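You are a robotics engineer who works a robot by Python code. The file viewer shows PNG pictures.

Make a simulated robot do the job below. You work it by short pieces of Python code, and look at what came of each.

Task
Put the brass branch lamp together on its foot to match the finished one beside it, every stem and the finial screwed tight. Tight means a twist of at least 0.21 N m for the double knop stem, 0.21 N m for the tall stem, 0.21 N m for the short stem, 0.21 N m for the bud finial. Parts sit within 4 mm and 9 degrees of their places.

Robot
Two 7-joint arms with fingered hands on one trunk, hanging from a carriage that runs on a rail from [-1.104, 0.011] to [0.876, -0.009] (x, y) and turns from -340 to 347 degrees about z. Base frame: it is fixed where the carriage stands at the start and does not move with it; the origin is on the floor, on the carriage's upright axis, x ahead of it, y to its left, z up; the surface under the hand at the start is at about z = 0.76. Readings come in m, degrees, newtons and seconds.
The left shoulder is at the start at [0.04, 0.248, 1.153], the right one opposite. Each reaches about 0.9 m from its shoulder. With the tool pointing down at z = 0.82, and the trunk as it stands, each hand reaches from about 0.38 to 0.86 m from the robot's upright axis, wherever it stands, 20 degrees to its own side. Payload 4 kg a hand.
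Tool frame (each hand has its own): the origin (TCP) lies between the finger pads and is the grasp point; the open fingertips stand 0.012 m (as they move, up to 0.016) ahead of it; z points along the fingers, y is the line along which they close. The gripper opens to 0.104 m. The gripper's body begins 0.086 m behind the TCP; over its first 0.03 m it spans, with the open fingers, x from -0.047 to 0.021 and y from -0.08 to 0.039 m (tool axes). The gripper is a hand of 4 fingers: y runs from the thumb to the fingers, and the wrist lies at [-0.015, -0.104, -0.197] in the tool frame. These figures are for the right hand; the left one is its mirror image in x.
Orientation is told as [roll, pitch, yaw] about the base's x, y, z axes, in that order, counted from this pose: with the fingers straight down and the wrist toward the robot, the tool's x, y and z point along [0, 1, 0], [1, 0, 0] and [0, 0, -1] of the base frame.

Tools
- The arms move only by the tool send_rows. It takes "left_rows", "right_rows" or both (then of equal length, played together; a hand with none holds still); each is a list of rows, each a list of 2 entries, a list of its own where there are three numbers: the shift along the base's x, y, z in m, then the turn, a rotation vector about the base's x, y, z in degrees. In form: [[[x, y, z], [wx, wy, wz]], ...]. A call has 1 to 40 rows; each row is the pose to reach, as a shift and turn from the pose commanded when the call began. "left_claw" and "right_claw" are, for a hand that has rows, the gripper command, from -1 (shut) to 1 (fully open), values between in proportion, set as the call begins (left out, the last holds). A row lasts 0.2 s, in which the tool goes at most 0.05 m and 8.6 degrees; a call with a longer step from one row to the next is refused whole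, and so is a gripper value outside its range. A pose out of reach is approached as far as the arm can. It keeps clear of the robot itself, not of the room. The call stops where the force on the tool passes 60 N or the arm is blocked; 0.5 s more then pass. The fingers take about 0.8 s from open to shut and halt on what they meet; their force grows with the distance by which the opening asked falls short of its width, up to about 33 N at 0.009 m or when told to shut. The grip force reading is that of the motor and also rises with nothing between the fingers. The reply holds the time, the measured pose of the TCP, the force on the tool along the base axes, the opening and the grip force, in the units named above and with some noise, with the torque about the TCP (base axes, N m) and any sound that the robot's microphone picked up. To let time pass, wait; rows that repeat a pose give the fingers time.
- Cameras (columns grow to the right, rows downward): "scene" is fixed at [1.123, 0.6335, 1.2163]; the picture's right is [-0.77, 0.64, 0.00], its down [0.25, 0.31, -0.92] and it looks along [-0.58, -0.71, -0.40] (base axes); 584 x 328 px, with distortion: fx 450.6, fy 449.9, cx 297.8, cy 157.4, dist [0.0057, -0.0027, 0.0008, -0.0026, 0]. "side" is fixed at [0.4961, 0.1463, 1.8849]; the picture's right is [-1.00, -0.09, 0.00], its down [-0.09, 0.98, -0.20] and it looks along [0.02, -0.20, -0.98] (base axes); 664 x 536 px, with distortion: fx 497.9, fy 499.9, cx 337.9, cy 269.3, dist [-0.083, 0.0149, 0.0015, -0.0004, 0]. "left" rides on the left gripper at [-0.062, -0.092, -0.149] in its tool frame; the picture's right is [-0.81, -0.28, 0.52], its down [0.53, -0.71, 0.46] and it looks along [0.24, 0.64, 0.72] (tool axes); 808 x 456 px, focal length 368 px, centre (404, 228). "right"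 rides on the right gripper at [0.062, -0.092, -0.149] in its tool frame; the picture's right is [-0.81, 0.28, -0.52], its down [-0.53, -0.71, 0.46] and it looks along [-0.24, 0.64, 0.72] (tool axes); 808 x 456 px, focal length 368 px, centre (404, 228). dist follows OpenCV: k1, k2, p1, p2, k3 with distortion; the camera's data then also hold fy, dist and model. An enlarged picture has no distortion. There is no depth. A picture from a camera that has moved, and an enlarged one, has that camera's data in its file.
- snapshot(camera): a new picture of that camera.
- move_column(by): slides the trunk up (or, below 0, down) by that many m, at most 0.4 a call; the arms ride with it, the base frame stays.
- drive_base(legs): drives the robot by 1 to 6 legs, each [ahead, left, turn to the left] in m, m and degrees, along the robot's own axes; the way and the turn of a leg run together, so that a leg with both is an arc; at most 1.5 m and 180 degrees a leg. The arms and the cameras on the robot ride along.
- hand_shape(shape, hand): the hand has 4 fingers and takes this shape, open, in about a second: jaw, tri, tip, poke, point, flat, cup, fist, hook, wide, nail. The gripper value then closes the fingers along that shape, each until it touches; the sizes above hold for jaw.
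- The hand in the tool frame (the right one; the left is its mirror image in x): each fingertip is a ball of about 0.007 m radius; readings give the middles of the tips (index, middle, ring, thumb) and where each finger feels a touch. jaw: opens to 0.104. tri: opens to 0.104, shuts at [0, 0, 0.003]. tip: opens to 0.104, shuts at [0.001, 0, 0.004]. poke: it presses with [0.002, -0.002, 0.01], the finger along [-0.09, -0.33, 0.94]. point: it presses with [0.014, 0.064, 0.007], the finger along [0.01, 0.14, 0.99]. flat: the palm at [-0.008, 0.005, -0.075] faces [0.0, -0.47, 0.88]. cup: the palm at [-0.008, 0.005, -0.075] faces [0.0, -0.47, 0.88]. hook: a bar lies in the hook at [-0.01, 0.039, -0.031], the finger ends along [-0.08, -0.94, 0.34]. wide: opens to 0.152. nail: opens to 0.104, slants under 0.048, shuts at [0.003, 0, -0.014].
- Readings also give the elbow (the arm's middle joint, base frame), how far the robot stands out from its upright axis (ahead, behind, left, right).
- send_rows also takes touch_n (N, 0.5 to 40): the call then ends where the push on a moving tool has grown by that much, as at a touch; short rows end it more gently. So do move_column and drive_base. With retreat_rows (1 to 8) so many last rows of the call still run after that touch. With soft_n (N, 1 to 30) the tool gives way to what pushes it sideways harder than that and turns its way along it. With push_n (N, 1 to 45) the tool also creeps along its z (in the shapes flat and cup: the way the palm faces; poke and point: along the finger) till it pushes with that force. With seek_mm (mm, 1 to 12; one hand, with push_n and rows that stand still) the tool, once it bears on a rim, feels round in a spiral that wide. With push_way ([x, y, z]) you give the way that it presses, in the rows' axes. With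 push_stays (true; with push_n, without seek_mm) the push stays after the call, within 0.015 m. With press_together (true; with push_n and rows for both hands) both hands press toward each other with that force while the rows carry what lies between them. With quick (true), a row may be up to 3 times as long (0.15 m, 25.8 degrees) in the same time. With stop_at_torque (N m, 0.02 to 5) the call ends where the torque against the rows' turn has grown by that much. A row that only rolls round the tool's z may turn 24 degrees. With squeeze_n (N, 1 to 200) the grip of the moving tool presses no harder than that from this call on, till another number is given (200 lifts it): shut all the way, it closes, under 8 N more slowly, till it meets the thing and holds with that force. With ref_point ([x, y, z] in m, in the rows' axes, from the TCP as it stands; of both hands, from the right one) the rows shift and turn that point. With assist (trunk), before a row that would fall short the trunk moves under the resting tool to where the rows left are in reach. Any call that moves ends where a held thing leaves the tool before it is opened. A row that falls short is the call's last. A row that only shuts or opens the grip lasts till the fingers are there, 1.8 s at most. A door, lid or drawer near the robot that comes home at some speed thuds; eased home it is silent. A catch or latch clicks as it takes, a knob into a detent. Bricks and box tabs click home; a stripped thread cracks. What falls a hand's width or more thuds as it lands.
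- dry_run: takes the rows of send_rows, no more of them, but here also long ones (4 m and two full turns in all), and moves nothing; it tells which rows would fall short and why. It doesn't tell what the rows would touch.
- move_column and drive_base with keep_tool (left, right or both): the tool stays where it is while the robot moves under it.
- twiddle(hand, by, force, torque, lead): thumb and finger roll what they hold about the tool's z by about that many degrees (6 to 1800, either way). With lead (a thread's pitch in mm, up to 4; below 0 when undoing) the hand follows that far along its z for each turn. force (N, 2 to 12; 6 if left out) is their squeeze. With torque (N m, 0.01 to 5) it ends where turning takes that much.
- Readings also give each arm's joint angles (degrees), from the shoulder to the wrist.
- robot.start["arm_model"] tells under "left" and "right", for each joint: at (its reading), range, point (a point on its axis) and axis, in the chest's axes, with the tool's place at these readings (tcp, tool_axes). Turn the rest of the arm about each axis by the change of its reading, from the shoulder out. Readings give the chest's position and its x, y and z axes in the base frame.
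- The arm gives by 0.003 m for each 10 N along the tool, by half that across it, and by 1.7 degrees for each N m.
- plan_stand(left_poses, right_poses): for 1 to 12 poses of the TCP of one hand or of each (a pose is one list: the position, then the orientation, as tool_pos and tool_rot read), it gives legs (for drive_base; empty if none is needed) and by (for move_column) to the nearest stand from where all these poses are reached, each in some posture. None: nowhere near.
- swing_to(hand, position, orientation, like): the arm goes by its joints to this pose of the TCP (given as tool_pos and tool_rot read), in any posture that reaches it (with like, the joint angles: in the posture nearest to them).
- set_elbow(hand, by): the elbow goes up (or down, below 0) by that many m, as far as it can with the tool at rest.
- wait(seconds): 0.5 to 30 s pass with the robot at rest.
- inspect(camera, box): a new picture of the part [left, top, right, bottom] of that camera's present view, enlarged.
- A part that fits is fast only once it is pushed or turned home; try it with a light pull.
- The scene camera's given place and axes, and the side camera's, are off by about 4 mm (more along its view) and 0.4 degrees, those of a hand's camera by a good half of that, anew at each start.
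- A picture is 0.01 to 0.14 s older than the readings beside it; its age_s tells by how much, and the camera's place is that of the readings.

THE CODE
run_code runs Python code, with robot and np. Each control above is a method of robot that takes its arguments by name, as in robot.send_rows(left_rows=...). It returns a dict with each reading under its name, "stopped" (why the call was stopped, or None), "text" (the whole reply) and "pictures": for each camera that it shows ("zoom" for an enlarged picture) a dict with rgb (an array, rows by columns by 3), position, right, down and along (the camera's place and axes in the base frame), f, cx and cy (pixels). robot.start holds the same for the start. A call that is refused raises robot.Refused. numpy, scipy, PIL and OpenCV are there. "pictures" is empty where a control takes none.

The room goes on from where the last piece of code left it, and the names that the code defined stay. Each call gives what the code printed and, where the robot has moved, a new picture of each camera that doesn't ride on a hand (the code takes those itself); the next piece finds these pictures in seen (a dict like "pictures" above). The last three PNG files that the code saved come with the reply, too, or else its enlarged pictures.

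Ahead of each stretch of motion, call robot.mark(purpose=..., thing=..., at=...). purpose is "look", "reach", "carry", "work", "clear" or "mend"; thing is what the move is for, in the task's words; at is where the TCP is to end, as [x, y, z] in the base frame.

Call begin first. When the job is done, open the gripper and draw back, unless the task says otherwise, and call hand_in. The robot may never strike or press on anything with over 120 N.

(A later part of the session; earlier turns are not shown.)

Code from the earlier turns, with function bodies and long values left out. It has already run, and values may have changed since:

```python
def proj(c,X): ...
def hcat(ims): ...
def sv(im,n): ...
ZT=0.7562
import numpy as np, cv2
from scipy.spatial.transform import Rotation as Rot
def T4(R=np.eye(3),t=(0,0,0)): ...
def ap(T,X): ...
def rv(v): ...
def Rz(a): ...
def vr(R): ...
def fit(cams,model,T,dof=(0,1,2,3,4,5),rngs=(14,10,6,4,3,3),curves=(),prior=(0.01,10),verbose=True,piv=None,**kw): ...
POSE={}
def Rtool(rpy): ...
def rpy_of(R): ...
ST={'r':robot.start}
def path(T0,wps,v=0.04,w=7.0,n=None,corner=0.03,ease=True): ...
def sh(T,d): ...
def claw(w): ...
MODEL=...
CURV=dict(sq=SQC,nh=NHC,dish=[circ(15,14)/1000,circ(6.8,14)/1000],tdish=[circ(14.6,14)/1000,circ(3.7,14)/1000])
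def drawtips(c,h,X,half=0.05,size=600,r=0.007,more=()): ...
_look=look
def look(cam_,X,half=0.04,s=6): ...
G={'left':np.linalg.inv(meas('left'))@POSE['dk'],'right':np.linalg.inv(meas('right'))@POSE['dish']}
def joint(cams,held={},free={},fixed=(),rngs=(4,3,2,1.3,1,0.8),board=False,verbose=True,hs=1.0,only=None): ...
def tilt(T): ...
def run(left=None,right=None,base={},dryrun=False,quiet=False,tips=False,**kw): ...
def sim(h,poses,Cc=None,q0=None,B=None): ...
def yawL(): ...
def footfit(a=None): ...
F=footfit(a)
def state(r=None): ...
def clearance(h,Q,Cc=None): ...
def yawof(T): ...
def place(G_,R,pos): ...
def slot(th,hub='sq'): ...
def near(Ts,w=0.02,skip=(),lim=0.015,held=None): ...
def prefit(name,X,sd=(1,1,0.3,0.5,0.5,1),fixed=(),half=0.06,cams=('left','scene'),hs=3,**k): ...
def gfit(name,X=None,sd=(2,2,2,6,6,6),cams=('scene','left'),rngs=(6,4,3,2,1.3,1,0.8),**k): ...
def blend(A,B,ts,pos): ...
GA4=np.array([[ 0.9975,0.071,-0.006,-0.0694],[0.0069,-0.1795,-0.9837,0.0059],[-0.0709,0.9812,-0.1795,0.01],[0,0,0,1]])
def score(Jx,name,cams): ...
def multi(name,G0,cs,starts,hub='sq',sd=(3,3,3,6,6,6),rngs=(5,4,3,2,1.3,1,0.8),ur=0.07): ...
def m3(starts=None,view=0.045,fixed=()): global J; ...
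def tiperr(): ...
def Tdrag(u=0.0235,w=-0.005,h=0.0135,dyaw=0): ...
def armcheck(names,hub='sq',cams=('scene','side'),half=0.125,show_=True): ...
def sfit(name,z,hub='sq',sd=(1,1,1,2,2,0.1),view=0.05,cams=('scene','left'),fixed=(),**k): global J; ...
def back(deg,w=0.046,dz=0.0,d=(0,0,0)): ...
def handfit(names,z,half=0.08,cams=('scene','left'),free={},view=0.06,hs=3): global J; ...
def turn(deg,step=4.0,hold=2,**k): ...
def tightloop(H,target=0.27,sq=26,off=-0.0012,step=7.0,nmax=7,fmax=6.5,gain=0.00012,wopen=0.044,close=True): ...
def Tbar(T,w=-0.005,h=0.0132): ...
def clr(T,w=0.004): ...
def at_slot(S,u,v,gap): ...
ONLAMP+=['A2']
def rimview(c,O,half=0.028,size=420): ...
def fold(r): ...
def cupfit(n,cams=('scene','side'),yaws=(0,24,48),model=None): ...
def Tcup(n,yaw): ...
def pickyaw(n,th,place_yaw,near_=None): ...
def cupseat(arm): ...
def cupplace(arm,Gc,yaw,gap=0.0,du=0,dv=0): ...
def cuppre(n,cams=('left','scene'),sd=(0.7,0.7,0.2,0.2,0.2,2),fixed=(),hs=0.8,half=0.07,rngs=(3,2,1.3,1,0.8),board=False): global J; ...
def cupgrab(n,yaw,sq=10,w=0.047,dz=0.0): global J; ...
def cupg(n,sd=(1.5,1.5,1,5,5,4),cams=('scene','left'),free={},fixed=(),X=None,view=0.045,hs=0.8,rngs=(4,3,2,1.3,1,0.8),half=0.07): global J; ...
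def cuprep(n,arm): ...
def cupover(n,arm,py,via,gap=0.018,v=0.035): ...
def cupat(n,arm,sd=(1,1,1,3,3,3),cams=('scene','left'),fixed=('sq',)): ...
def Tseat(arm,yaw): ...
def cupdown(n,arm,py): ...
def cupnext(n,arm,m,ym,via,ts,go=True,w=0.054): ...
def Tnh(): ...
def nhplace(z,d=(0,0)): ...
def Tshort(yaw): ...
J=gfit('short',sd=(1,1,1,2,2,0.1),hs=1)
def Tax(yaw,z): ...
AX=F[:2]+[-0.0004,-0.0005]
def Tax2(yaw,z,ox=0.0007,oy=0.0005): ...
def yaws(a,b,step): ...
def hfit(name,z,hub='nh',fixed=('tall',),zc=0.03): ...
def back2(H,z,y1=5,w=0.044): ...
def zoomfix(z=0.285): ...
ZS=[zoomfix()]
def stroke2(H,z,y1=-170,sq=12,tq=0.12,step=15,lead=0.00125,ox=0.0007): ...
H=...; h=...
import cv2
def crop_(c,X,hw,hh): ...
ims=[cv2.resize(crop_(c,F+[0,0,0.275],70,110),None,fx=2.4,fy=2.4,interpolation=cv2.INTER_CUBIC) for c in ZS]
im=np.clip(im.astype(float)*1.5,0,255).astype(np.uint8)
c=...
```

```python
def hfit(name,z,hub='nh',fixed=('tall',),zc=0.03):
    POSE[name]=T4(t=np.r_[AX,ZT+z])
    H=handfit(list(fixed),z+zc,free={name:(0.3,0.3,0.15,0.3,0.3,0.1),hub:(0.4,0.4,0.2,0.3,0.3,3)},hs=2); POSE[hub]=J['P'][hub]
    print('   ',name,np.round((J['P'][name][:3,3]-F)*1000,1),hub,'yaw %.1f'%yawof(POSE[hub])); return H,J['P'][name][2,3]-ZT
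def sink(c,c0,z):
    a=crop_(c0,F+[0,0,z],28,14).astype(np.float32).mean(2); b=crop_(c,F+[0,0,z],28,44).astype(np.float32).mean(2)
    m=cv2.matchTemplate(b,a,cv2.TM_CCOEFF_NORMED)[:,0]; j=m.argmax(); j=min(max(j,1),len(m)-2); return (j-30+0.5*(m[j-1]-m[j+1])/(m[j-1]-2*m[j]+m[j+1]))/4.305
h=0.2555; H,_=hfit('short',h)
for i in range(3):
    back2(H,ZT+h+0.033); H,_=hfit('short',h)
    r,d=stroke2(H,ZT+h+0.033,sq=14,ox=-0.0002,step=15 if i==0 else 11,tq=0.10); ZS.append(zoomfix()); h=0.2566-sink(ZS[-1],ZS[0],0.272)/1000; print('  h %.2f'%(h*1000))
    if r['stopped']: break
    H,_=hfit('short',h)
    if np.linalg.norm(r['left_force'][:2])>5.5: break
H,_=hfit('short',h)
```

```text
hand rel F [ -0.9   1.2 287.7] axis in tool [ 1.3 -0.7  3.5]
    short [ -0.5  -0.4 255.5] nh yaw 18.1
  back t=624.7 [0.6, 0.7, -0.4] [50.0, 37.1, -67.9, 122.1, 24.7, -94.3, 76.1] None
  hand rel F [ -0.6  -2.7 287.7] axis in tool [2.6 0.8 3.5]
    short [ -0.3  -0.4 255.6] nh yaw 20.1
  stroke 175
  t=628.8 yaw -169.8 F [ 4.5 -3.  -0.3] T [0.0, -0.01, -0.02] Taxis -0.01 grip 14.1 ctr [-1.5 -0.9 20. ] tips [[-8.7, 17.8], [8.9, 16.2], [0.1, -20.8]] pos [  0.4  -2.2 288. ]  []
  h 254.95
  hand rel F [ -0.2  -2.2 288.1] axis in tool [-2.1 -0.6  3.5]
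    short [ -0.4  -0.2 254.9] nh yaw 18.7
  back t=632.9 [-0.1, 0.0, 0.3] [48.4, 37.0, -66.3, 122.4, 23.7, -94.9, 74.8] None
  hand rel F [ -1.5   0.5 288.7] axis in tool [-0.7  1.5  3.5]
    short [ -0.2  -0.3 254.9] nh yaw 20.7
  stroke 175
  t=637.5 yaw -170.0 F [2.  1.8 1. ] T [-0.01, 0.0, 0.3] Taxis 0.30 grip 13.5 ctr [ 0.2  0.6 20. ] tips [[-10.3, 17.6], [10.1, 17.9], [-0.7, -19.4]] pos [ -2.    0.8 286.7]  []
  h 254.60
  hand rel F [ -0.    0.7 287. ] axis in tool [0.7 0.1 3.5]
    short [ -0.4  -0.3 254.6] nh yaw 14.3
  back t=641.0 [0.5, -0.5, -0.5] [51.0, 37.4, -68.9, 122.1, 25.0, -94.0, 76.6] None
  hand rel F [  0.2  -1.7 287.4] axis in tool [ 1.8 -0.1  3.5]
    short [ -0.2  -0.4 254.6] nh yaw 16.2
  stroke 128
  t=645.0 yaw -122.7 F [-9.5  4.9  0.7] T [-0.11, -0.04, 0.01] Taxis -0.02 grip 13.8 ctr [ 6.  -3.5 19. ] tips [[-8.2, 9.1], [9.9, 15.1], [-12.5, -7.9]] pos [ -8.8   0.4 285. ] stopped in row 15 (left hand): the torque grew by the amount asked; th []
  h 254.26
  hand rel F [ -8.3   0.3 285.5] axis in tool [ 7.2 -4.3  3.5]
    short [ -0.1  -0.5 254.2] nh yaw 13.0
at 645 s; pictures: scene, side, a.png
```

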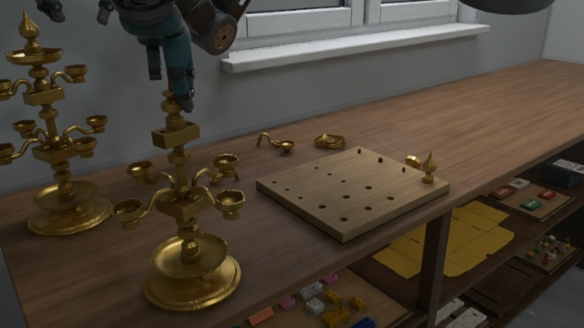

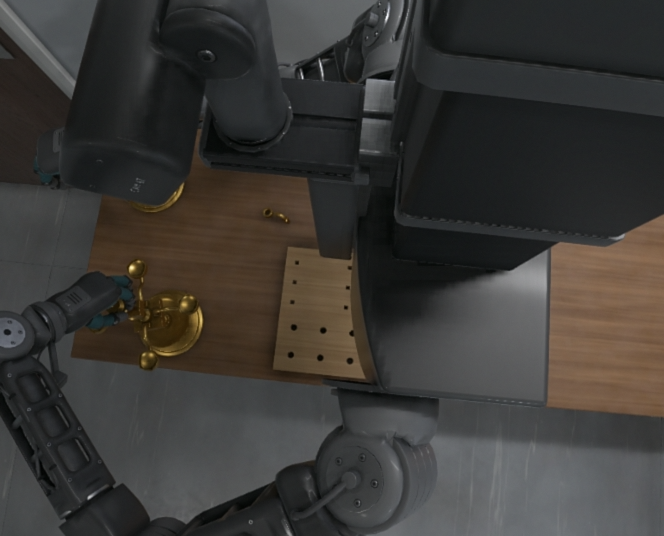

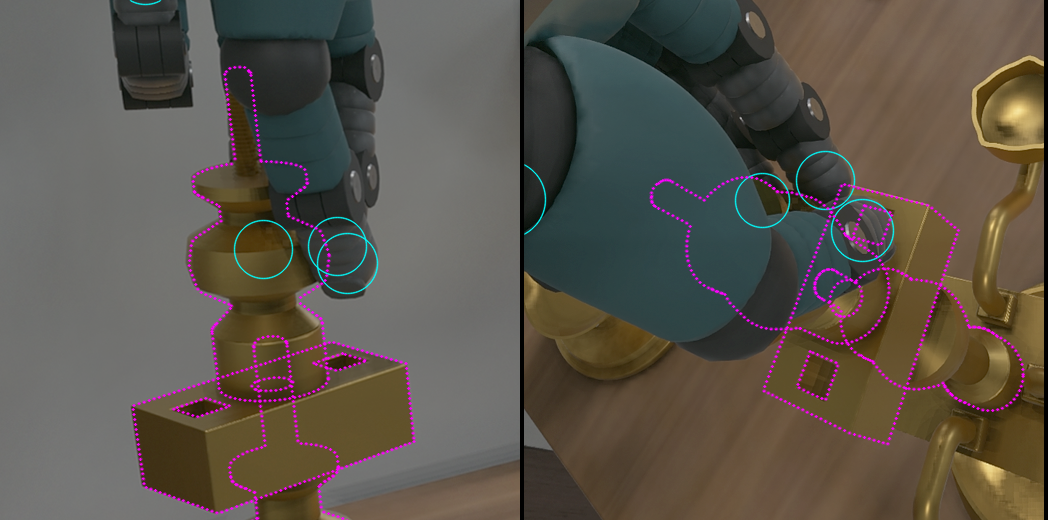

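```python
robot.mark(purpose='mend',thing='free the thumb from the short stem',at=H[:3,3].round(3).tolist())
r=run(left=[H,H],base={'left':H},left_claw=claw(0.056),tips=True)
H,_=hfit('short',0.2544); print('foot',np.round((footfit()-F)*1000,1))
```

```text
left rows 2 err mm [ 3. -1.  1.] deg [-0.   0.1 -0. ]
t=647.1  {'left joints allow a turn': [120.0, -210.0], 'stands out': [0.604, 0.094, 0.498, 0.381], 'chest position': [0.406, -0.0036, 1.3554], 'stops so far': 2}
  left tool_pos=[0.8797,0.077,1.047] tool_rot=[0.0,-0.7,-122.7] force=[-0.6,-0.5,0.9] mean force=[-2.47,0.98,-0.36] torque=[-0.02,0.0,-0.01] width=0.0561 finger_force=0.1 shape=tri fingertips=[[-0.0083,0.0357,0.0034],[0.0083,0.0356,0.004],[0.025,-0.0074,-0.0552],[-0.0004,-0.0361,0.0028]] joint angles=[61.9,36.6,-69.1,90.7,104.0,-82.1,-74.1] elbow=[0.7035,0.4106,1.2341]
  hand rel F [ -5.9  -0.4 286.9] axis in tool [ 4.7 -3.5  3.5]
    short [ -0.2  -0.3 254.4] nh yaw 12.8
foot [0.4 1.5 0. ]
at 647 s; pictures: scene, side, a.png
```

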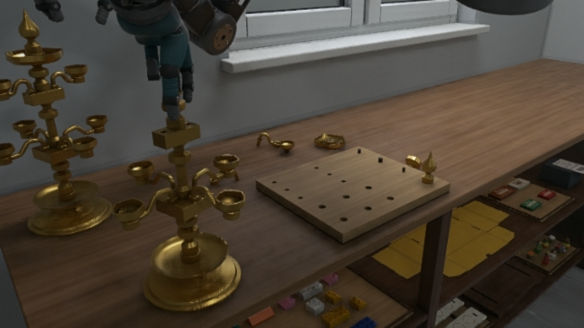

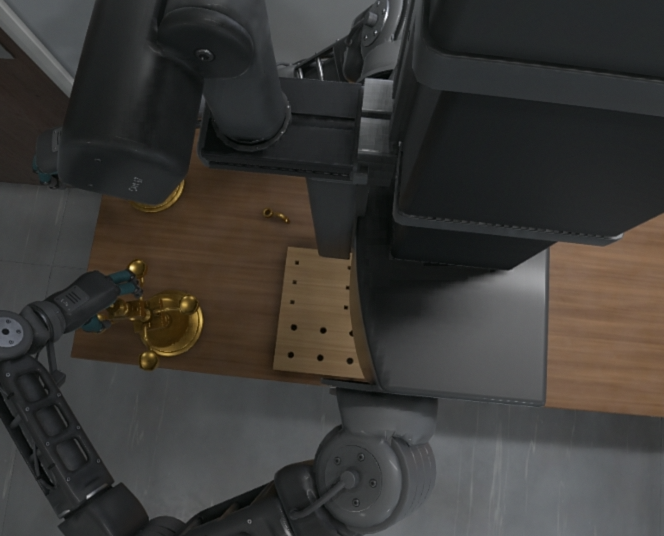

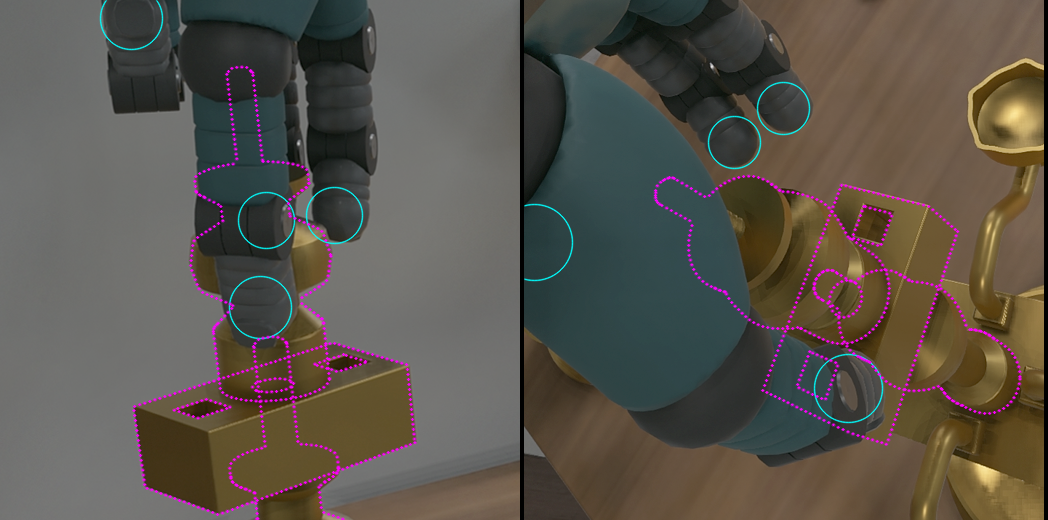

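```python
def yawcheck(names=('sq','A1','A2','A3','A4','nh'),cams=('scene','side'),z=0.19,half=0.135,show_=True):
    X=F+[0,0,z]; cs={c:look(c,X,half,s={'left':2}.get(c,6)) for c in cams}
    fr={n:(1.5,1.5,1,1.5,1.5,4) for n in names}
    Jx=joint(cs,free=fr,rngs=(8,6,4,3,2,1.3,1),verbose=False)
    for n in names: print('  ',n,np.round((Jx['P'][n][:3,3]-F)*1000,1),'yaw %.1f'%yawof(Jx['P'][n]),tilt(Jx['P'][n]))
    if show_: sv(hcat([drawtips(Jx['C'][c],None,X,half-0.01,size=800,more=[(MODEL[n],Jx['P'][n],CURV.get(n,())) for n in fr]) for c in cs]),'b.png')
    return Jx
Jx=yawcheck()
```

```text
sq [  0.4  -2.6 129.6] yaw 15.3 [0.4 5.1]
   A1 [-20.4  -6.3 149.9] yaw -163.4 [-5.2 -0.2]
   A2 [  6.7 -19.8 150.3] yaw -73.6 [-0.2 -5.6]
   A3 [ 19.9   6.2 149.7] yaw 16.7 [5.  0.7]
   A4 [ -5.8  20.6 149.7] yaw 107.1 [-2.2  4.3]
   nh [ -1.   -0.9 233.8] yaw 9.0 [0.2 1.9]
at 647 s; pictures: b.png
```

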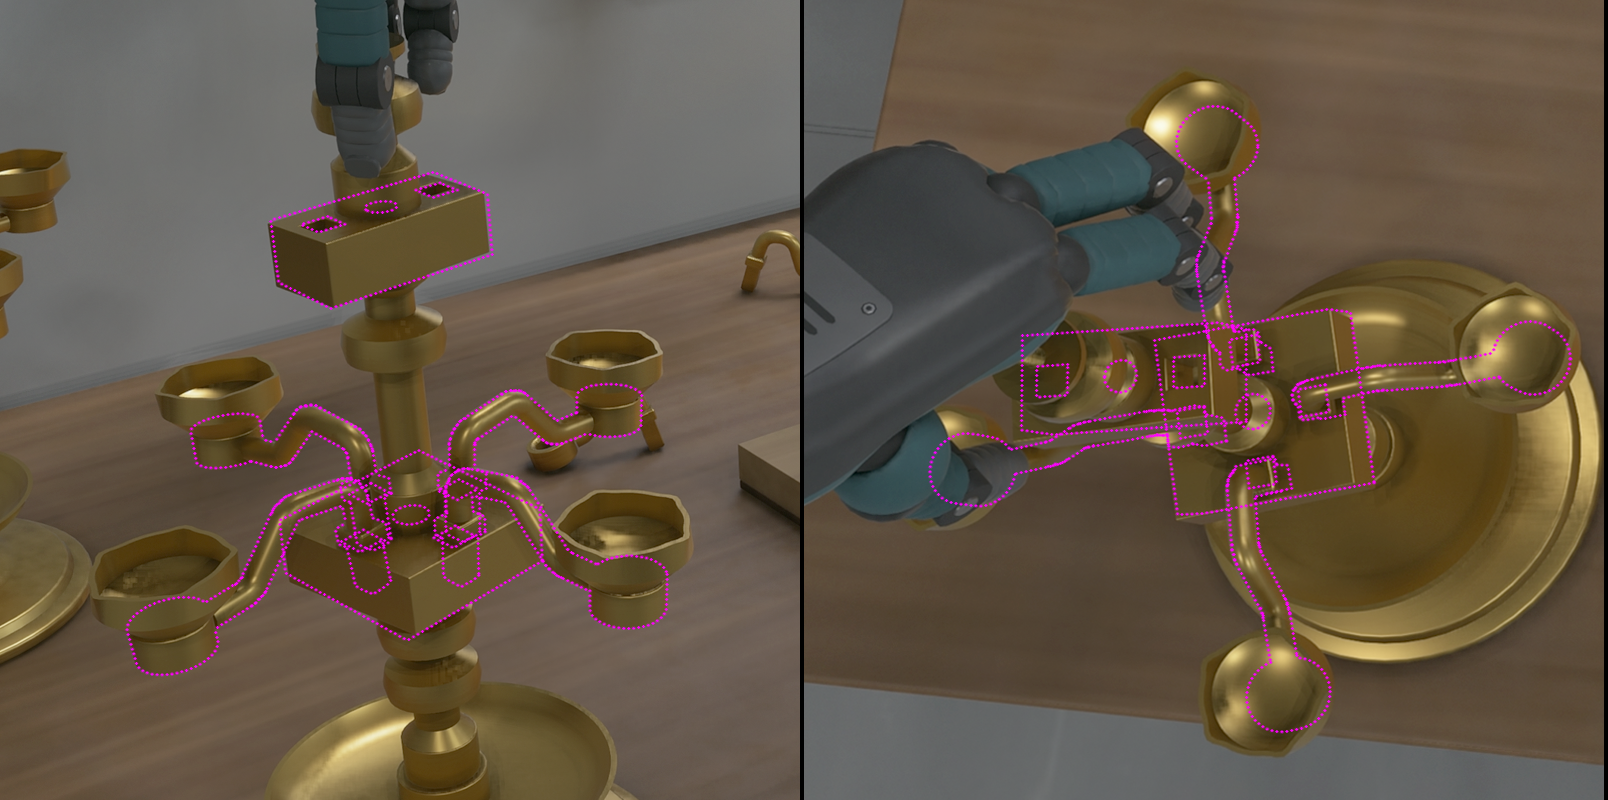

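```python
for n in ('A1','A2','A3','A4'): POSE[n]=Jx['P'][n]
POSE['sq']=T4(Rz(16.7),F+[0,0,0.1294])
for n,a in (('c1','A2'),('c4','A3'),('c5','A4'),('c2','A1')): POSE[n]=cupseat(a)
X=F+[0,0,0.245]; cs={c:look(c,X,0.05,s={'left':4}.get(c,6)) for c in ('scene','side','left')}
for sel in (('scene',),('side',),('left',),('scene','side','left')):
    for y0 in (8,13,17):
        POSE['nh']=T4(Rz(y0),np.r_[AX,ZT+0.2344])
        Jy=joint({c:cs[c] for c in sel},free={'nh':(0.7,0.7,0.2,0.05,0.05,8)},rngs=(8,6,4,3,2,1.3,1),verbose=False,hs=2)
        print(sel,y0,'%.1f'%yawof(Jy['P']['nh']),np.round((Jy['P']['nh'][:3,3]-F)*1000,1))
sv(hcat([drawtips(Jy['C'][c],None,X,0.042,size=520,more=[(MODEL['nh'],Jy['P']['nh'],CURV.get('nh',()))]) for c in cs]),'a.png')
```

```text
('scene',) 8 13.0 [ -0.1   0.4 234.2]
('scene',) 13 13.2 [ -0.    0.4 234.2]
('scene',) 17 13.3 [ -0.    0.4 234.2]
('side',) 8 8.1 [ -2.2  -0.5 234.3]
('side',) 13 8.1 [ -2.2  -0.5 234.3]
('side',) 17 8.1 [ -2.2  -0.5 234.3]
('left',) 8 12.8 [ -0.2  -0.4 234.4]
('left',) 13 12.8 [ -0.2  -0.4 234.4]
('left',) 17 12.9 [ -0.2  -0.4 234.4]
('scene', 'side', 'left') 8 12.8 [ -1.1  -2.3 233.8]
('scene', 'side', 'left') 13 12.8 [ -1.1  -2.3 233.8]
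('scene', 'side', 'left') 17 12.8 [ -1.1  -2.3 233.8]
at 647 s; pictures: a.png
```

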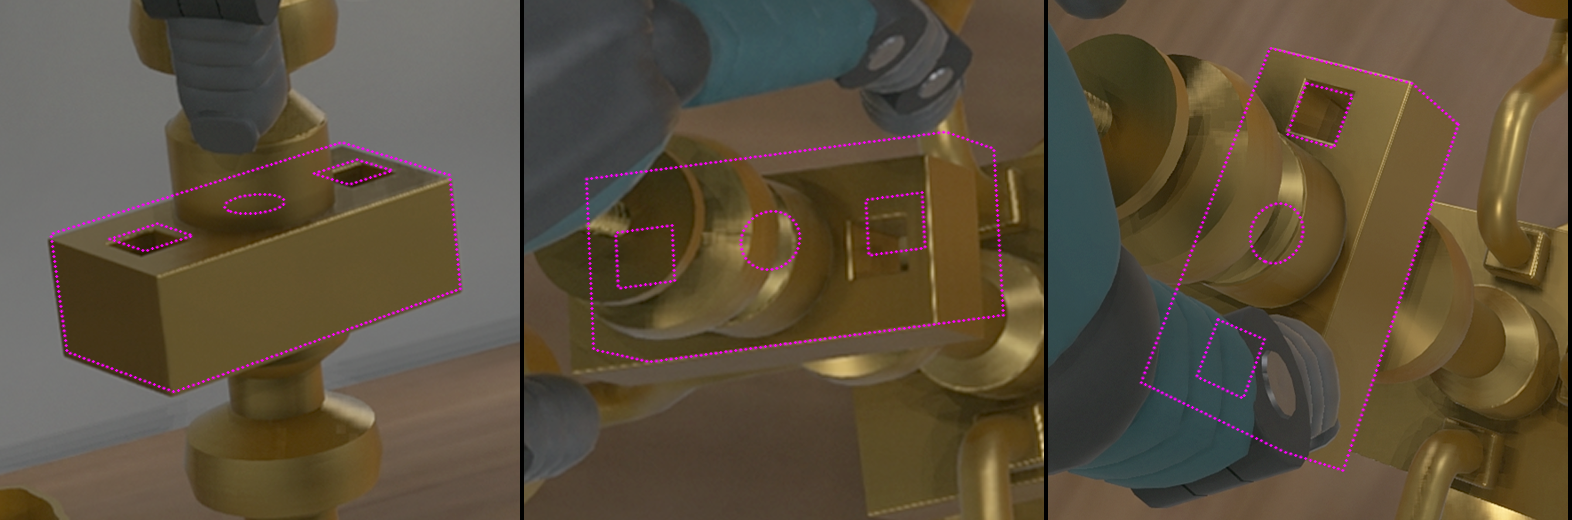

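```python
POSE['nh']=T4(Rz(12.9),np.r_[AX,ZT+0.2344]); POSE['short']=T4(t=np.r_[AX,ZT+0.2544]); ONLAMP.append('short')
for n in ('A5','A6'): print(n,np.round(POSE[n],3))
print(np.round(GA4,4)); print([np.round([m.min(0),m.max(0)],4).tolist() for m in MODEL['A5']])
```

```text
A5 [[ 0.892  0.321  0.318  0.65 ]
 [-0.303  0.947 -0.105 -0.18 ]
 [-0.335 -0.003  0.942  0.774]
 [ 0.     0.     0.     1.   ]]
A6 [[-0.643 -0.732 -0.223  0.485]
 [ 0.693 -0.681  0.236 -0.324]
 [-0.325 -0.003  0.946  0.773]
 [ 0.     0.     0.     1.   ]]
[[ 0.9975  0.071  -0.006  -0.0694]
 [ 0.0069 -0.1795 -0.9837  0.0059]
 [-0.0709  0.9812 -0.1795  0.01  ]
 [ 0.      0.      0.      1.    ]]
[[[-0.004, -0.004, 0.001], [0.004, 0.004, 0.018]], [[-0.004, -0.004, 0.01], [0.0063, 0.004, 0.0236]], [[-0.0017, -0.004, 0.0156], [0.0105, 0.004, 0.0264]], [[0.0024, -0.004, 0.0183], [0.016, 0.004, 0.0277]], [[0.008, -0.004, 0.0183], [0.0212, 0.004, 0.0277]], [[0.0131, -0.004, 0.0142], [0.0251, 0.004, 0.0264]], [[0.017, -0.004, 0.0046], [0.0319, 0.004, 0.0223]], [[0.0238, -0.004, 0.0029], [0.0346, 0.004, 0.0126]], [[0.0265, -0.004, 0.0029], [0.0401, 0.004, 0.0109]], [[-0.0039, -0.0039, -0.0172], [0.0039, 0.0039, 0.0]], [[-0.0052, -0.0056, 0.0], [0.0052, 0.0056, 0.0055]], [[0.0367, -0.0113, 0.0018], [0.0594, 0.0113, 0.0129]]]
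at 647 s; pictures: none, as the robot has not moved
```

```python
UR=0.048
def ringc(T): return ap(T,[UR,0,0.0073])
def Tring(T,side=1,al=5.0,hmin=0.0088):
    """hand for the V grip across the ring; side=+1: thumb on +V; leans al deg toward the ring's axis"""
    U=np.degrees(np.arctan2(T[1,0],T[0,0])); R=Rz(U)@rv([0,al,0])@Rz(-U)@Rtool([0,0,U-90*side]); c=ringc(T)
    c=np.r_[c[:2],ZT+hmin+0.0087*np.sin(np.radians(al))]
    c=c+(c[2]-ringc(T)[2])*np.r_[T[:2,2],0]/T[2,2]
    return T4(R,c-0.0037*R[:,2]+0.0011*R[:,1])
def tipsarm(T,Hh,w=0.0145): 
    tp=np.array([[-0.0087,w-0.0011,0.004],[0.0087,w-0.0011,0.004],[0,-0.0175,0.003]]); X=ap(Hh,tp); return np.round((ap(np.linalg.inv(T),X)-[UR,0,0.0073])*1000,1).tolist(),np.round((X[:,2]-ZT)*1000,1)
n='A5'; X=ap(POSE[n],[0.025,0,0.005]); cs=[look(c,X,0.05) for c in ('scene','side')]
T=fit(cs,MODEL[n],POSE[n],rngs=(8,5,3,2),prior=(0.002,3)); print(np.round((T-POSE[n])[:3,3]*1000,1),np.round(vr(T[:3,:3]@POSE[n][:3,:3].T),1),'ring',np.round(ringc(POSE[n])-[0,0,ZT],4))
Tg=Tring(POSE[n],1); print(np.round(rpy_of(Tg[:3,:3]),1),tipsarm(POSE[n],Tg))
H=J['H']['left']; Tpre=sh(Tg,[0,0,0.03])
wp=[sh(H,[0,0,0.062])]+blend(H,Tpre,[0.2,0.5,0.8],[[0.81,0.03,1.10],[0.745,-0.08,0.98],[0.705,-0.17,0.86]])+[sh(Tpre,[0,0,0.02]),Tpre]
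p=path(H,wp,v=0.04,w=7,corner=0.018); print(len(p)); nr=near([H]+p+[Tg],w=0.05,lim=0.025); Q=sim('left',p+[Tg])
ok=run(left=p+[Tg],base={'left':H},dryrun=True)
```

```text
fit ['152/254 med 0.54', '202/202 med 0.42'] sd [0.14 0.11 0.2  0.44 0.39 0.32]
[-0.1 -0.3 -0.9] [-0.1 -1.2  0.3] ring [ 0.6949 -0.1957  0.0084]
[  -5.     0.  -108.8] ([[-8.3, -14.5, -1.3], [8.5, -14.5, 3.1], [-0.2, 16.4, 2.0]], array([10. ,  8.5, 10.3]))
18
  near {'A5': (np.float64(11.8), 'thumb', 19), 'tall': (np.float64(24.9), 'thumb', 0), 'short': (np.float64(6.1), 'thumb', 0), 'nh': (np.float64(21.6), 'index', 0)}
  sim left [ 39.  -2. -91.  62.  76. -46. -51.] e 0.000 sw 55 min j2 -2 elb [0.65 0.2  1.1 ] {'table': (0.026, 'knuckle', 18), 'other': (0.049, 'wrist/cam', 9)}
19 rows: every row is in reach
at 647 s; pictures: scene, side, 2554_zoom.png, 2555_zoom.png
```

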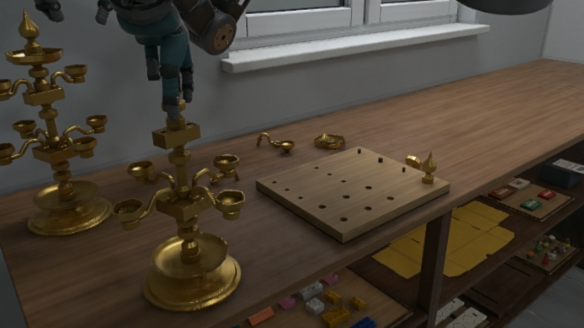

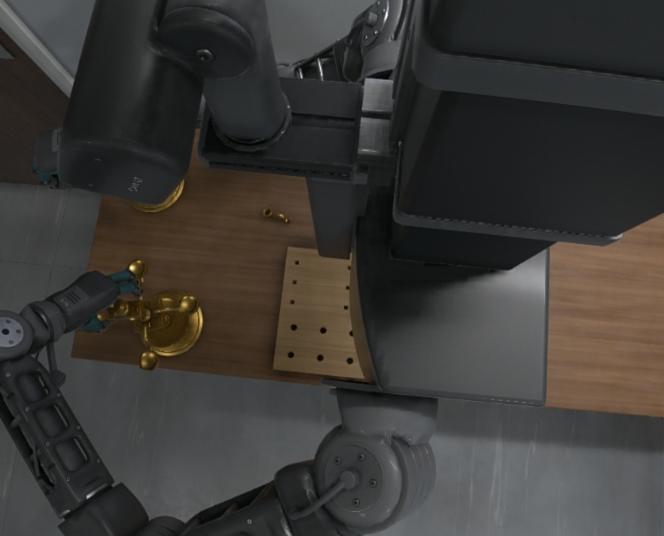

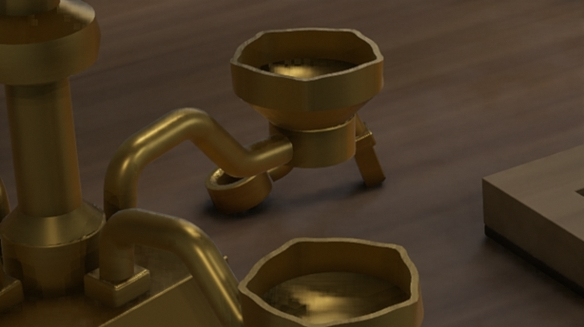

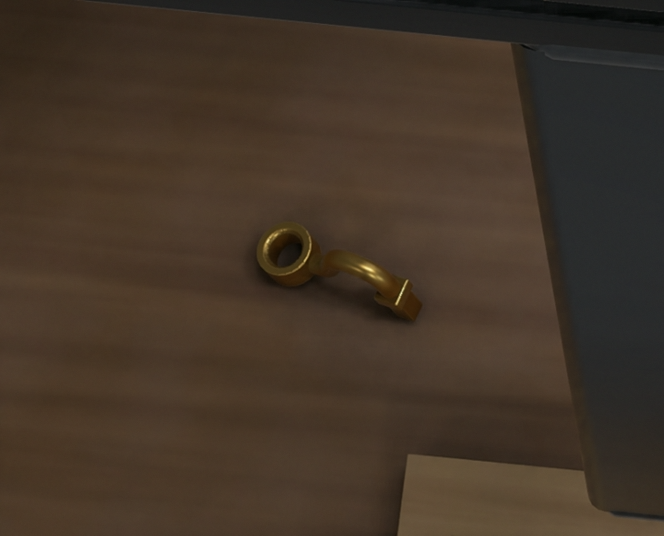

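```python
TP3=np.array([[-0.0087,0.0134,0.004],[0.0087,0.0134,0.004],[0,-0.0175,0.003]])
def Tring(T,side=1,dl=12.0,win=-0.0005,zmin=0.0086):
    """V grip across the ring: thumb at side*(90-dl) from U; tips at chosen heights on the wall"""
    ph=np.radians(side*(90-dl)); y=-np.array([np.cos(ph),np.sin(ph),0]); z=np.array([0,0,-1.0]); R=np.c_[np.cross(y,z),y,z]
    T0=T4(R,np.array([UR,0,0.0073])-0.0037*z+0.0011*y); P=ap(T0,TP3); inner=int(np.argmin(P[:2,0]))
    for k in range(3):
        zk=ap(T,np.r_[P[k,:2],0.0073])[2]-ZT; w=(zmin-zk)/T[2,2]
        P[k,2]=0.0073+(max(w,win) if k==inner else max(w,0.0005))
    Rm=Rot.align_vectors(P-P.mean(0),TP3-TP3.mean(0))[0].as_matrix(); return T@T4(Rm,P.mean(0)-Rm@TP3.mean(0))
def tipsarm(T,Hh,tp=None):
    X=ap(Hh,TP3 if tp is None else tp); return np.round((ap(np.linalg.inv(T),X)-[UR,0,0.0073])*1000,1).tolist(),np.round((X[:,2]-ZT)*1000,1)
Tg=Tring(POSE['A5'],1); print(np.round(rpy_of(Tg[:3,:3]),1),tipsarm(POSE['A5'],Tg))
Tpre=sh(Tg,-0.03*Tg[:3,2])
wp=[sh(H,[0,0,0.062])]+blend(H,Tpre,[0.2,0.5,0.8],[[0.81,0.03,1.10],[0.745,-0.08,0.98],[0.712,-0.17,0.86]])+[sh(Tpre,-0.02*Tg[:3,2]),Tpre]
p=path(H,wp,v=0.04,w=7,corner=0.018); print(len(p)); nr=near([H]+p+[Tg],w=0.056,lim=0.025); near([Tg],w=0.04); Q=sim('left',p+[Tg])
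ok=run(left=p+[Tg],base={'left':H},dryrun=True); cl=clearance('left',Q)
if ok and min([v[0] for k,v in nr.items()]+[99])>4 and min([v[0] for k,v in cl.items() if k!='table']+[1])>0.02:
    robot.mark(purpose='reach',thing='short arm',at=Tg[:3,3].round(3).tolist())
    r=run(left=p[:4],base={'left':H},quiet=True) if False else None
    r=run(left=p,base={'left':H})
    J=prefit('A5',ap(POSE['A5'],[0.03,0,0.005]),sd=(1,1,0.3,0.5,0.5,1.5),cams=('left','side'))
    print(np.round(ringc(POSE['A5'])-[0,0,ZT],4),yawof(POSE['A5']),np.round((J['H']['left']-Tring(POSE['A5'],1))[:3,3]*1000,1))
```

```text
[ -10.5   -4.8 -120.1] ([[-11.4, -12.4, -0.5], [5.4, -16.0, 2.1], [3.4, 16.1, 1.5]], array([11.8,  8.6,  8.6]))
18
  near {'A5': (np.float64(14.9), 'thumb', 19), 'short': (np.float64(8.8), 'ring', 0), 'nh': (np.float64(22.2), 'index', 0)}
  near {'A5': (np.float64(6.9), 'thumb', 0)}
  sim left [ 39. -10. -86.  46.  91. -57. -76.] e 0.000 sw 53 min j2 -10 elb [0.65 0.16 1.11] {'table': (0.025, 'knuckle', 18), 'other': (0.044, 'wrist/finger', 12)}
19 rows: every row is in reach
   left rows 18 err mm [ 1.6  0.2 -0.3] deg [ 0.7 -0.4  0.4]
t=651.2  {'left joints allow a turn': [20.0, -110.0], 'stands out': [0.591, 0.094, 0.31, 0.381], 'chest position': [0.406, -0.0037, 1.3555], 'stops so far': 2}
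  left tool_pos=[0.701,-0.1977,0.8026] tool_rot=[-10.5,-4.0,-119.7] force=[0.7,-0.6,0.7] torque=[0.01,-0.01,0.03] width=0.0558 finger_force=0.0 joint angles=[41.7,-6.3,-85.7,55.0,88.6,-59.1,-68.2] elbow=[0.662,0.1741,1.1192]
   left/A5 291/292 0.08 | side/A5 287/287 0.14
    h left [ 0.6  0.8 -0.7  0.   0.  -0. ] sd [0.2 0.3 0.6 0.1 0.1 0.1]
    p A5 [-0.2 -0.1  0.  -0.1 -0.7  0.3] sd [0.1 0.1 0.3 0.2 0.3 0.2]
[ 0.6949 -0.1955  0.0089] -18.424556226636625 [ 8.2  0.2 28.3]
at 651 s; pictures: scene, side, a.png
```

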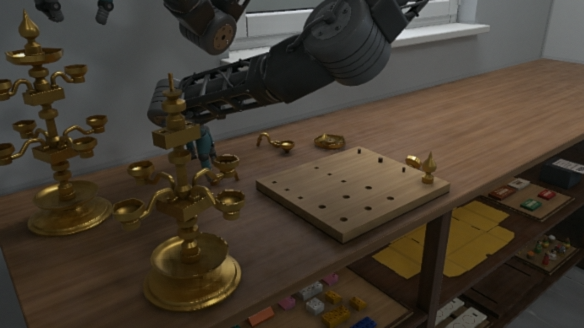

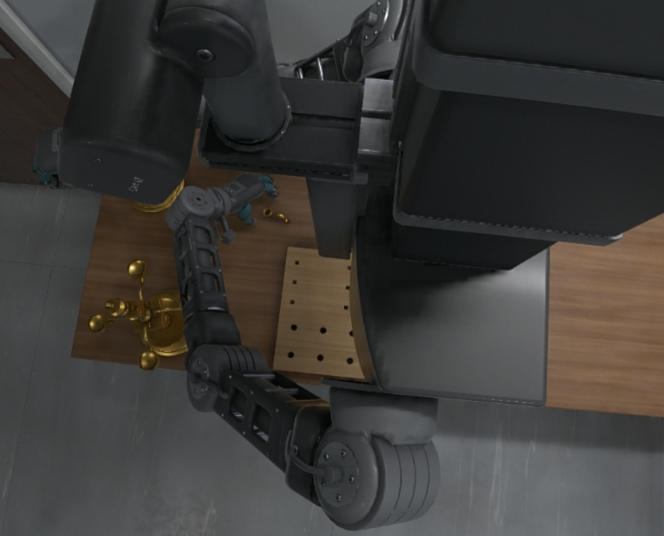

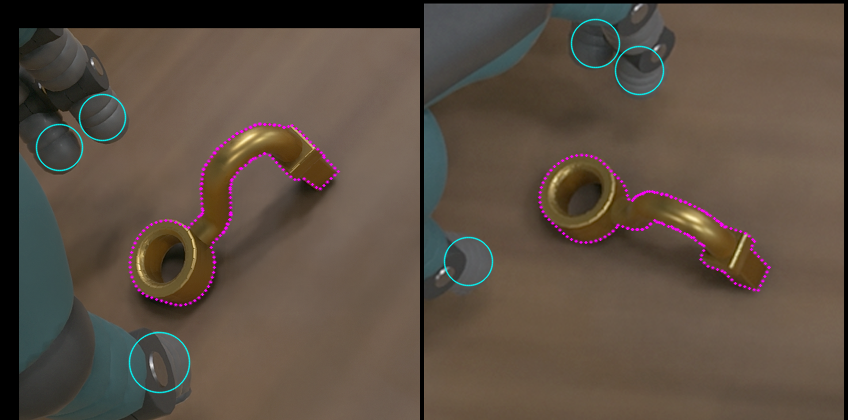

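```python
n='A5'; Tg=Tring(POSE[n],1); H=J['H']['left']; print(np.round(rpy_of(Tg[:3,:3]),1),tipsarm(POSE[n],Tg))
Tg1=sh(Tg,[0,0,0.0012])
r=run(left=path(H,[sh(Tg1,-0.018*Tg[:3,2]),Tg1],n=5,corner=0.004),base={'left':H},touch_n=2,left_claw=claw(0.034),quiet=True)
J=prefit(n,ap(POSE[n],[0.035,0,0.005]),sd=(0.4,0.4,0.15,0.3,0.3,0.7),hs=1.5,cams=('left','side'),half=0.05); Hh=J['H']['left']
print(r['stopped'],r['left_force'],r.get('left_touch'),np.round((Hh-Tring(POSE[n],1))[:3,3]*1000,1),tipsarm(POSE[n],Hh,np.array(r['left_fingertips'])[[0,1,3]]))
```

```text
[ -11.9   -5.2 -119.6] ([[-11.5, -12.4, -0.5], [5.4, -16.0, 1.5], [3.4, 16.1, 0.8]], array([12.2,  8.6,  8.6]))
   left/A5 269/298 0.12 | side/A5 277/286 0.16
    h left [ 2.4  0.4 -0.   0.   0.  -0. ] sd [0.3 0.4 0.6 0.1 0.1 0.1]
    p A5 [ 0.1 -0.   0.  -0.  -0.2 -0. ] sd [0.1 0.1 0.1 0.2 0.2 0.2]
None [-0.2, 0.8, -0.3] None [-0.4 -2.1  3. ] ([[-14.0, -25.1, 1.9], [2.1, -28.9, 3.5], [3.9, 21.2, 3.0]], array([15.4, 11.8, 10.7]))
at 653 s; pictures: scene, side, a.png
```

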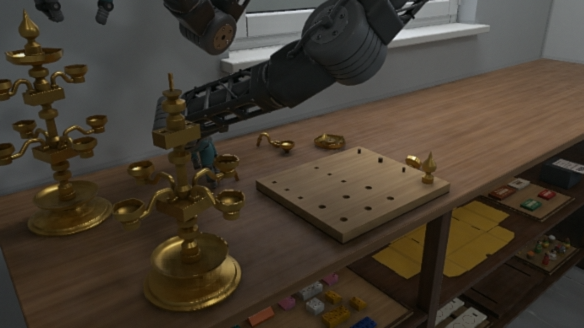

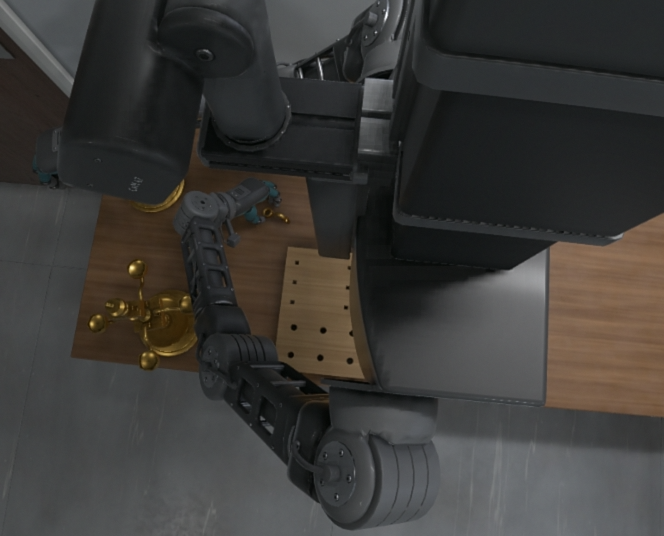

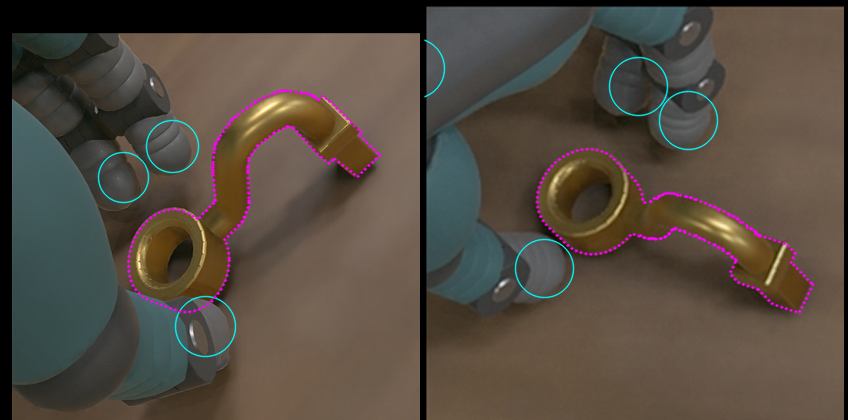

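```python
Tn=sh(Tring(POSE[n],1),[0,0,0.0003])
r=run(left=[Tn,Tn],base={'left':Hh},quiet=True); print(r['left_force'],r.get('left_touch'))
r=run(left=[Tn,Tn],base={'left':Tn},left_claw=-1,squeeze_n=9,quiet=True); print(r['left_finger_force'],r['left_width'],r['left_force'])
G['left']=np.linalg.inv(Tn)@POSE[n]
def ringg(n,sd=(1.5,1.5,1,3,3,8),cams=('left','side'),**k):
    global J
    J=gfit(n,sd=sd,cams=cams,hs=1.2,view=0.05,**k); W=J['W']['left']; tp=np.array(ST['r']['left_fingertips'])[[0,1,3]]; q=(ap(np.linalg.inv(G['left']),tp)-[UR,0,0.0073])*1000
    print('   tips az',np.round(np.degrees(np.arctan2(q[:,1],q[:,0]))),'r',np.round(np.hypot(q[:,0],q[:,1]),1),'w',np.round(q[:,2],1),'U %.1f pitch %.1f roll %.1f'%(yawof(W),-np.degrees(np.arcsin(W[2,0])),np.degrees(np.arcsin(W[2,1]))),'ring z %.1f'%((ringc(W)[2]-ZT)*1000))
ringg(n)
```

```text
[1.1, 0.7, 5.0] [None, None, None, [0.0052, -0.0264, 0.0108]]
9.2 0.0117 [0.7, 1.4, 4.7]
   left/left 232/296 0.12 | side/left 219/293 0.14
    h left [-0.3  0.2 -0.3  0.  -0.  -0. ] sd [0.4 0.4 1.1 0.1 0.1 0.1]
    g left [-0.4 -1.5 -0.1  0.7 -0.5  4.2] sd [0.1 0.5 0.6 0.4 0.4 0.3]
   A5 rel F [-237.6 -260.    18.3] tilt [17.2 -6.7]
   in-hand change: deg [ 1.2  0.4 -4.1] tips [[-8.6, 11.4, 4.3], [8.1, 12.2, 3.6], [-1.4, -17.1, 3.3]] touch [[-6.7, 8.0, 4.0], [6.9, 7.8, 4.4], None, [1.4, -13.8, 5.3]] 9.2
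   tips az [-137.  -75.   77.] r [15.6 16.5 15.2] w [-0.5  1.9  0.1] U -13.9 pitch 18.2 roll 2.0 ring z 10.2
at 655 s; pictures: scene, side, a.png
```

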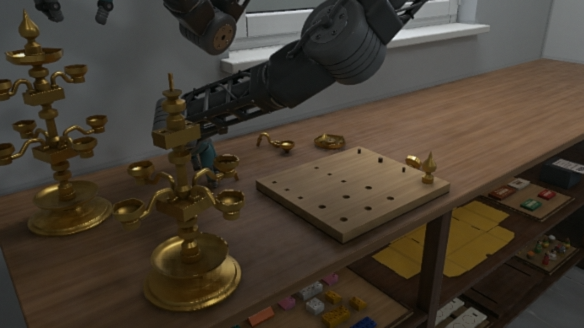

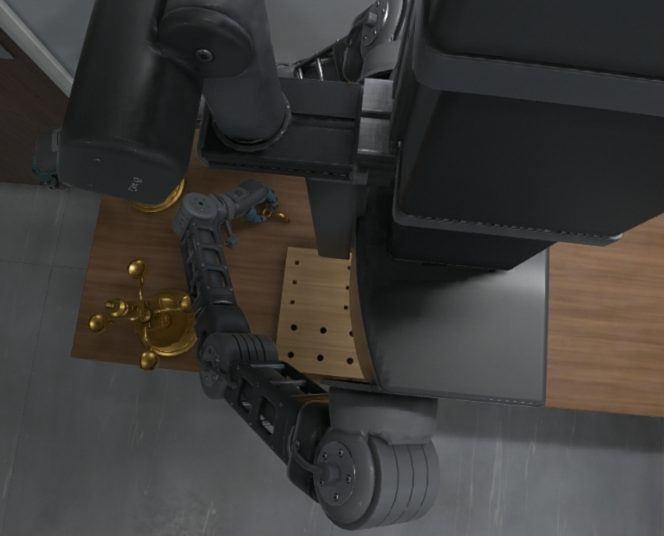

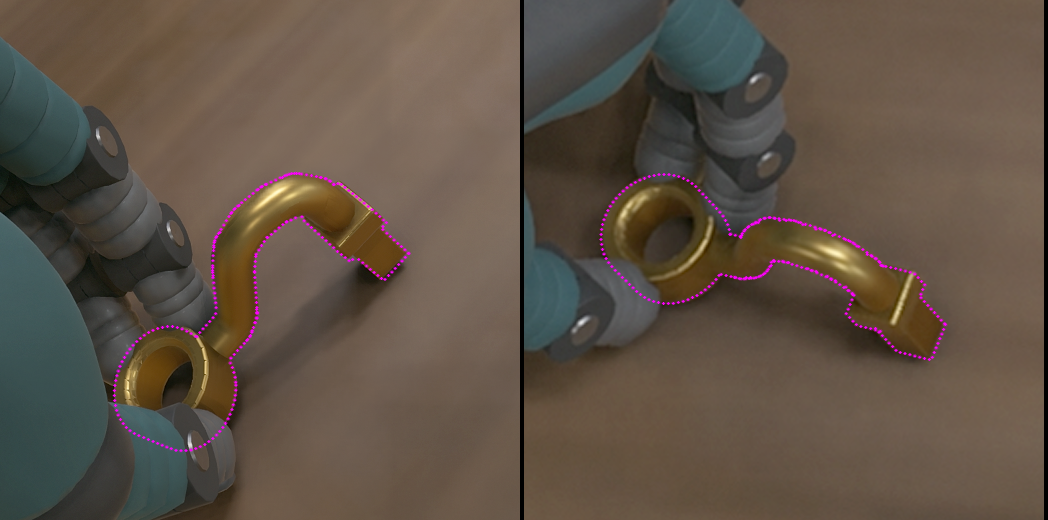

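```python
def slot2(th,dy=2.5,sag=2.0):
    S=slot(th,'nh'); return T4(S[:3,:3]@Rz(dy)@rv([0,sag,0]),S[:3,3])
def armto(th,gap,dy=2.5,sag=2.0,d=(0,0)):
    """hand pose with the peg tip gap above the mouth of the slot"""
    S=slot(th,'nh'); R=slot2(th,dy,sag)[:3,:3]; tip=ap(S,[d[0],d[1],gap]); return place(G['left'],R,tip-R@[0,0,-0.0173])
H=J['H']['left']; robot.mark(purpose='carry',thing='short arm to the narrow hub',at=armto(13,-0.0173)[:3,3].round(3).tolist())
r=run(left=path(H,[sh(H,[0,0,0.015])],n=3),base={'left':H},quiet=True); ringg(n,sd=(1,1,1,3,3,5))
```

```text
left/left 232/294 0.14 | side/left 221/294 0.16
    h left [-0.9 -1.1  0.1  0.  -0.   0. ] sd [0.4 0.4 1.1 0.1 0.1 0.1]
    g left [-0.2 -0.2 -1.8 -1.6 -4.   1.1] sd [0.1 0.5 0.5 0.4 0.4 0.3]
   A5 rel F [-239.2 -261.9   28.7] tilt [13.6 -3.9]
   in-hand change: deg [-0.3  4.4 -1. ] tips [[-8.9, 11.5, 3.8], [9.4, 10.9, 4.1], [-1.4, -17.1, 3.3]] touch [[-6.7, 6.6, 4.0], [7.6, 7.3, 4.3], None, [1.3, -11.8, 2.5]] 9.0
   tips az [-139.  -71.   77.] r [16.3 16.4 14.9] w [ 0.   0.1 -0.2] U -13.1 pitch 14.1 roll 0.6 ring z 24.1
at 656 s; pictures: scene, side, a.png
```

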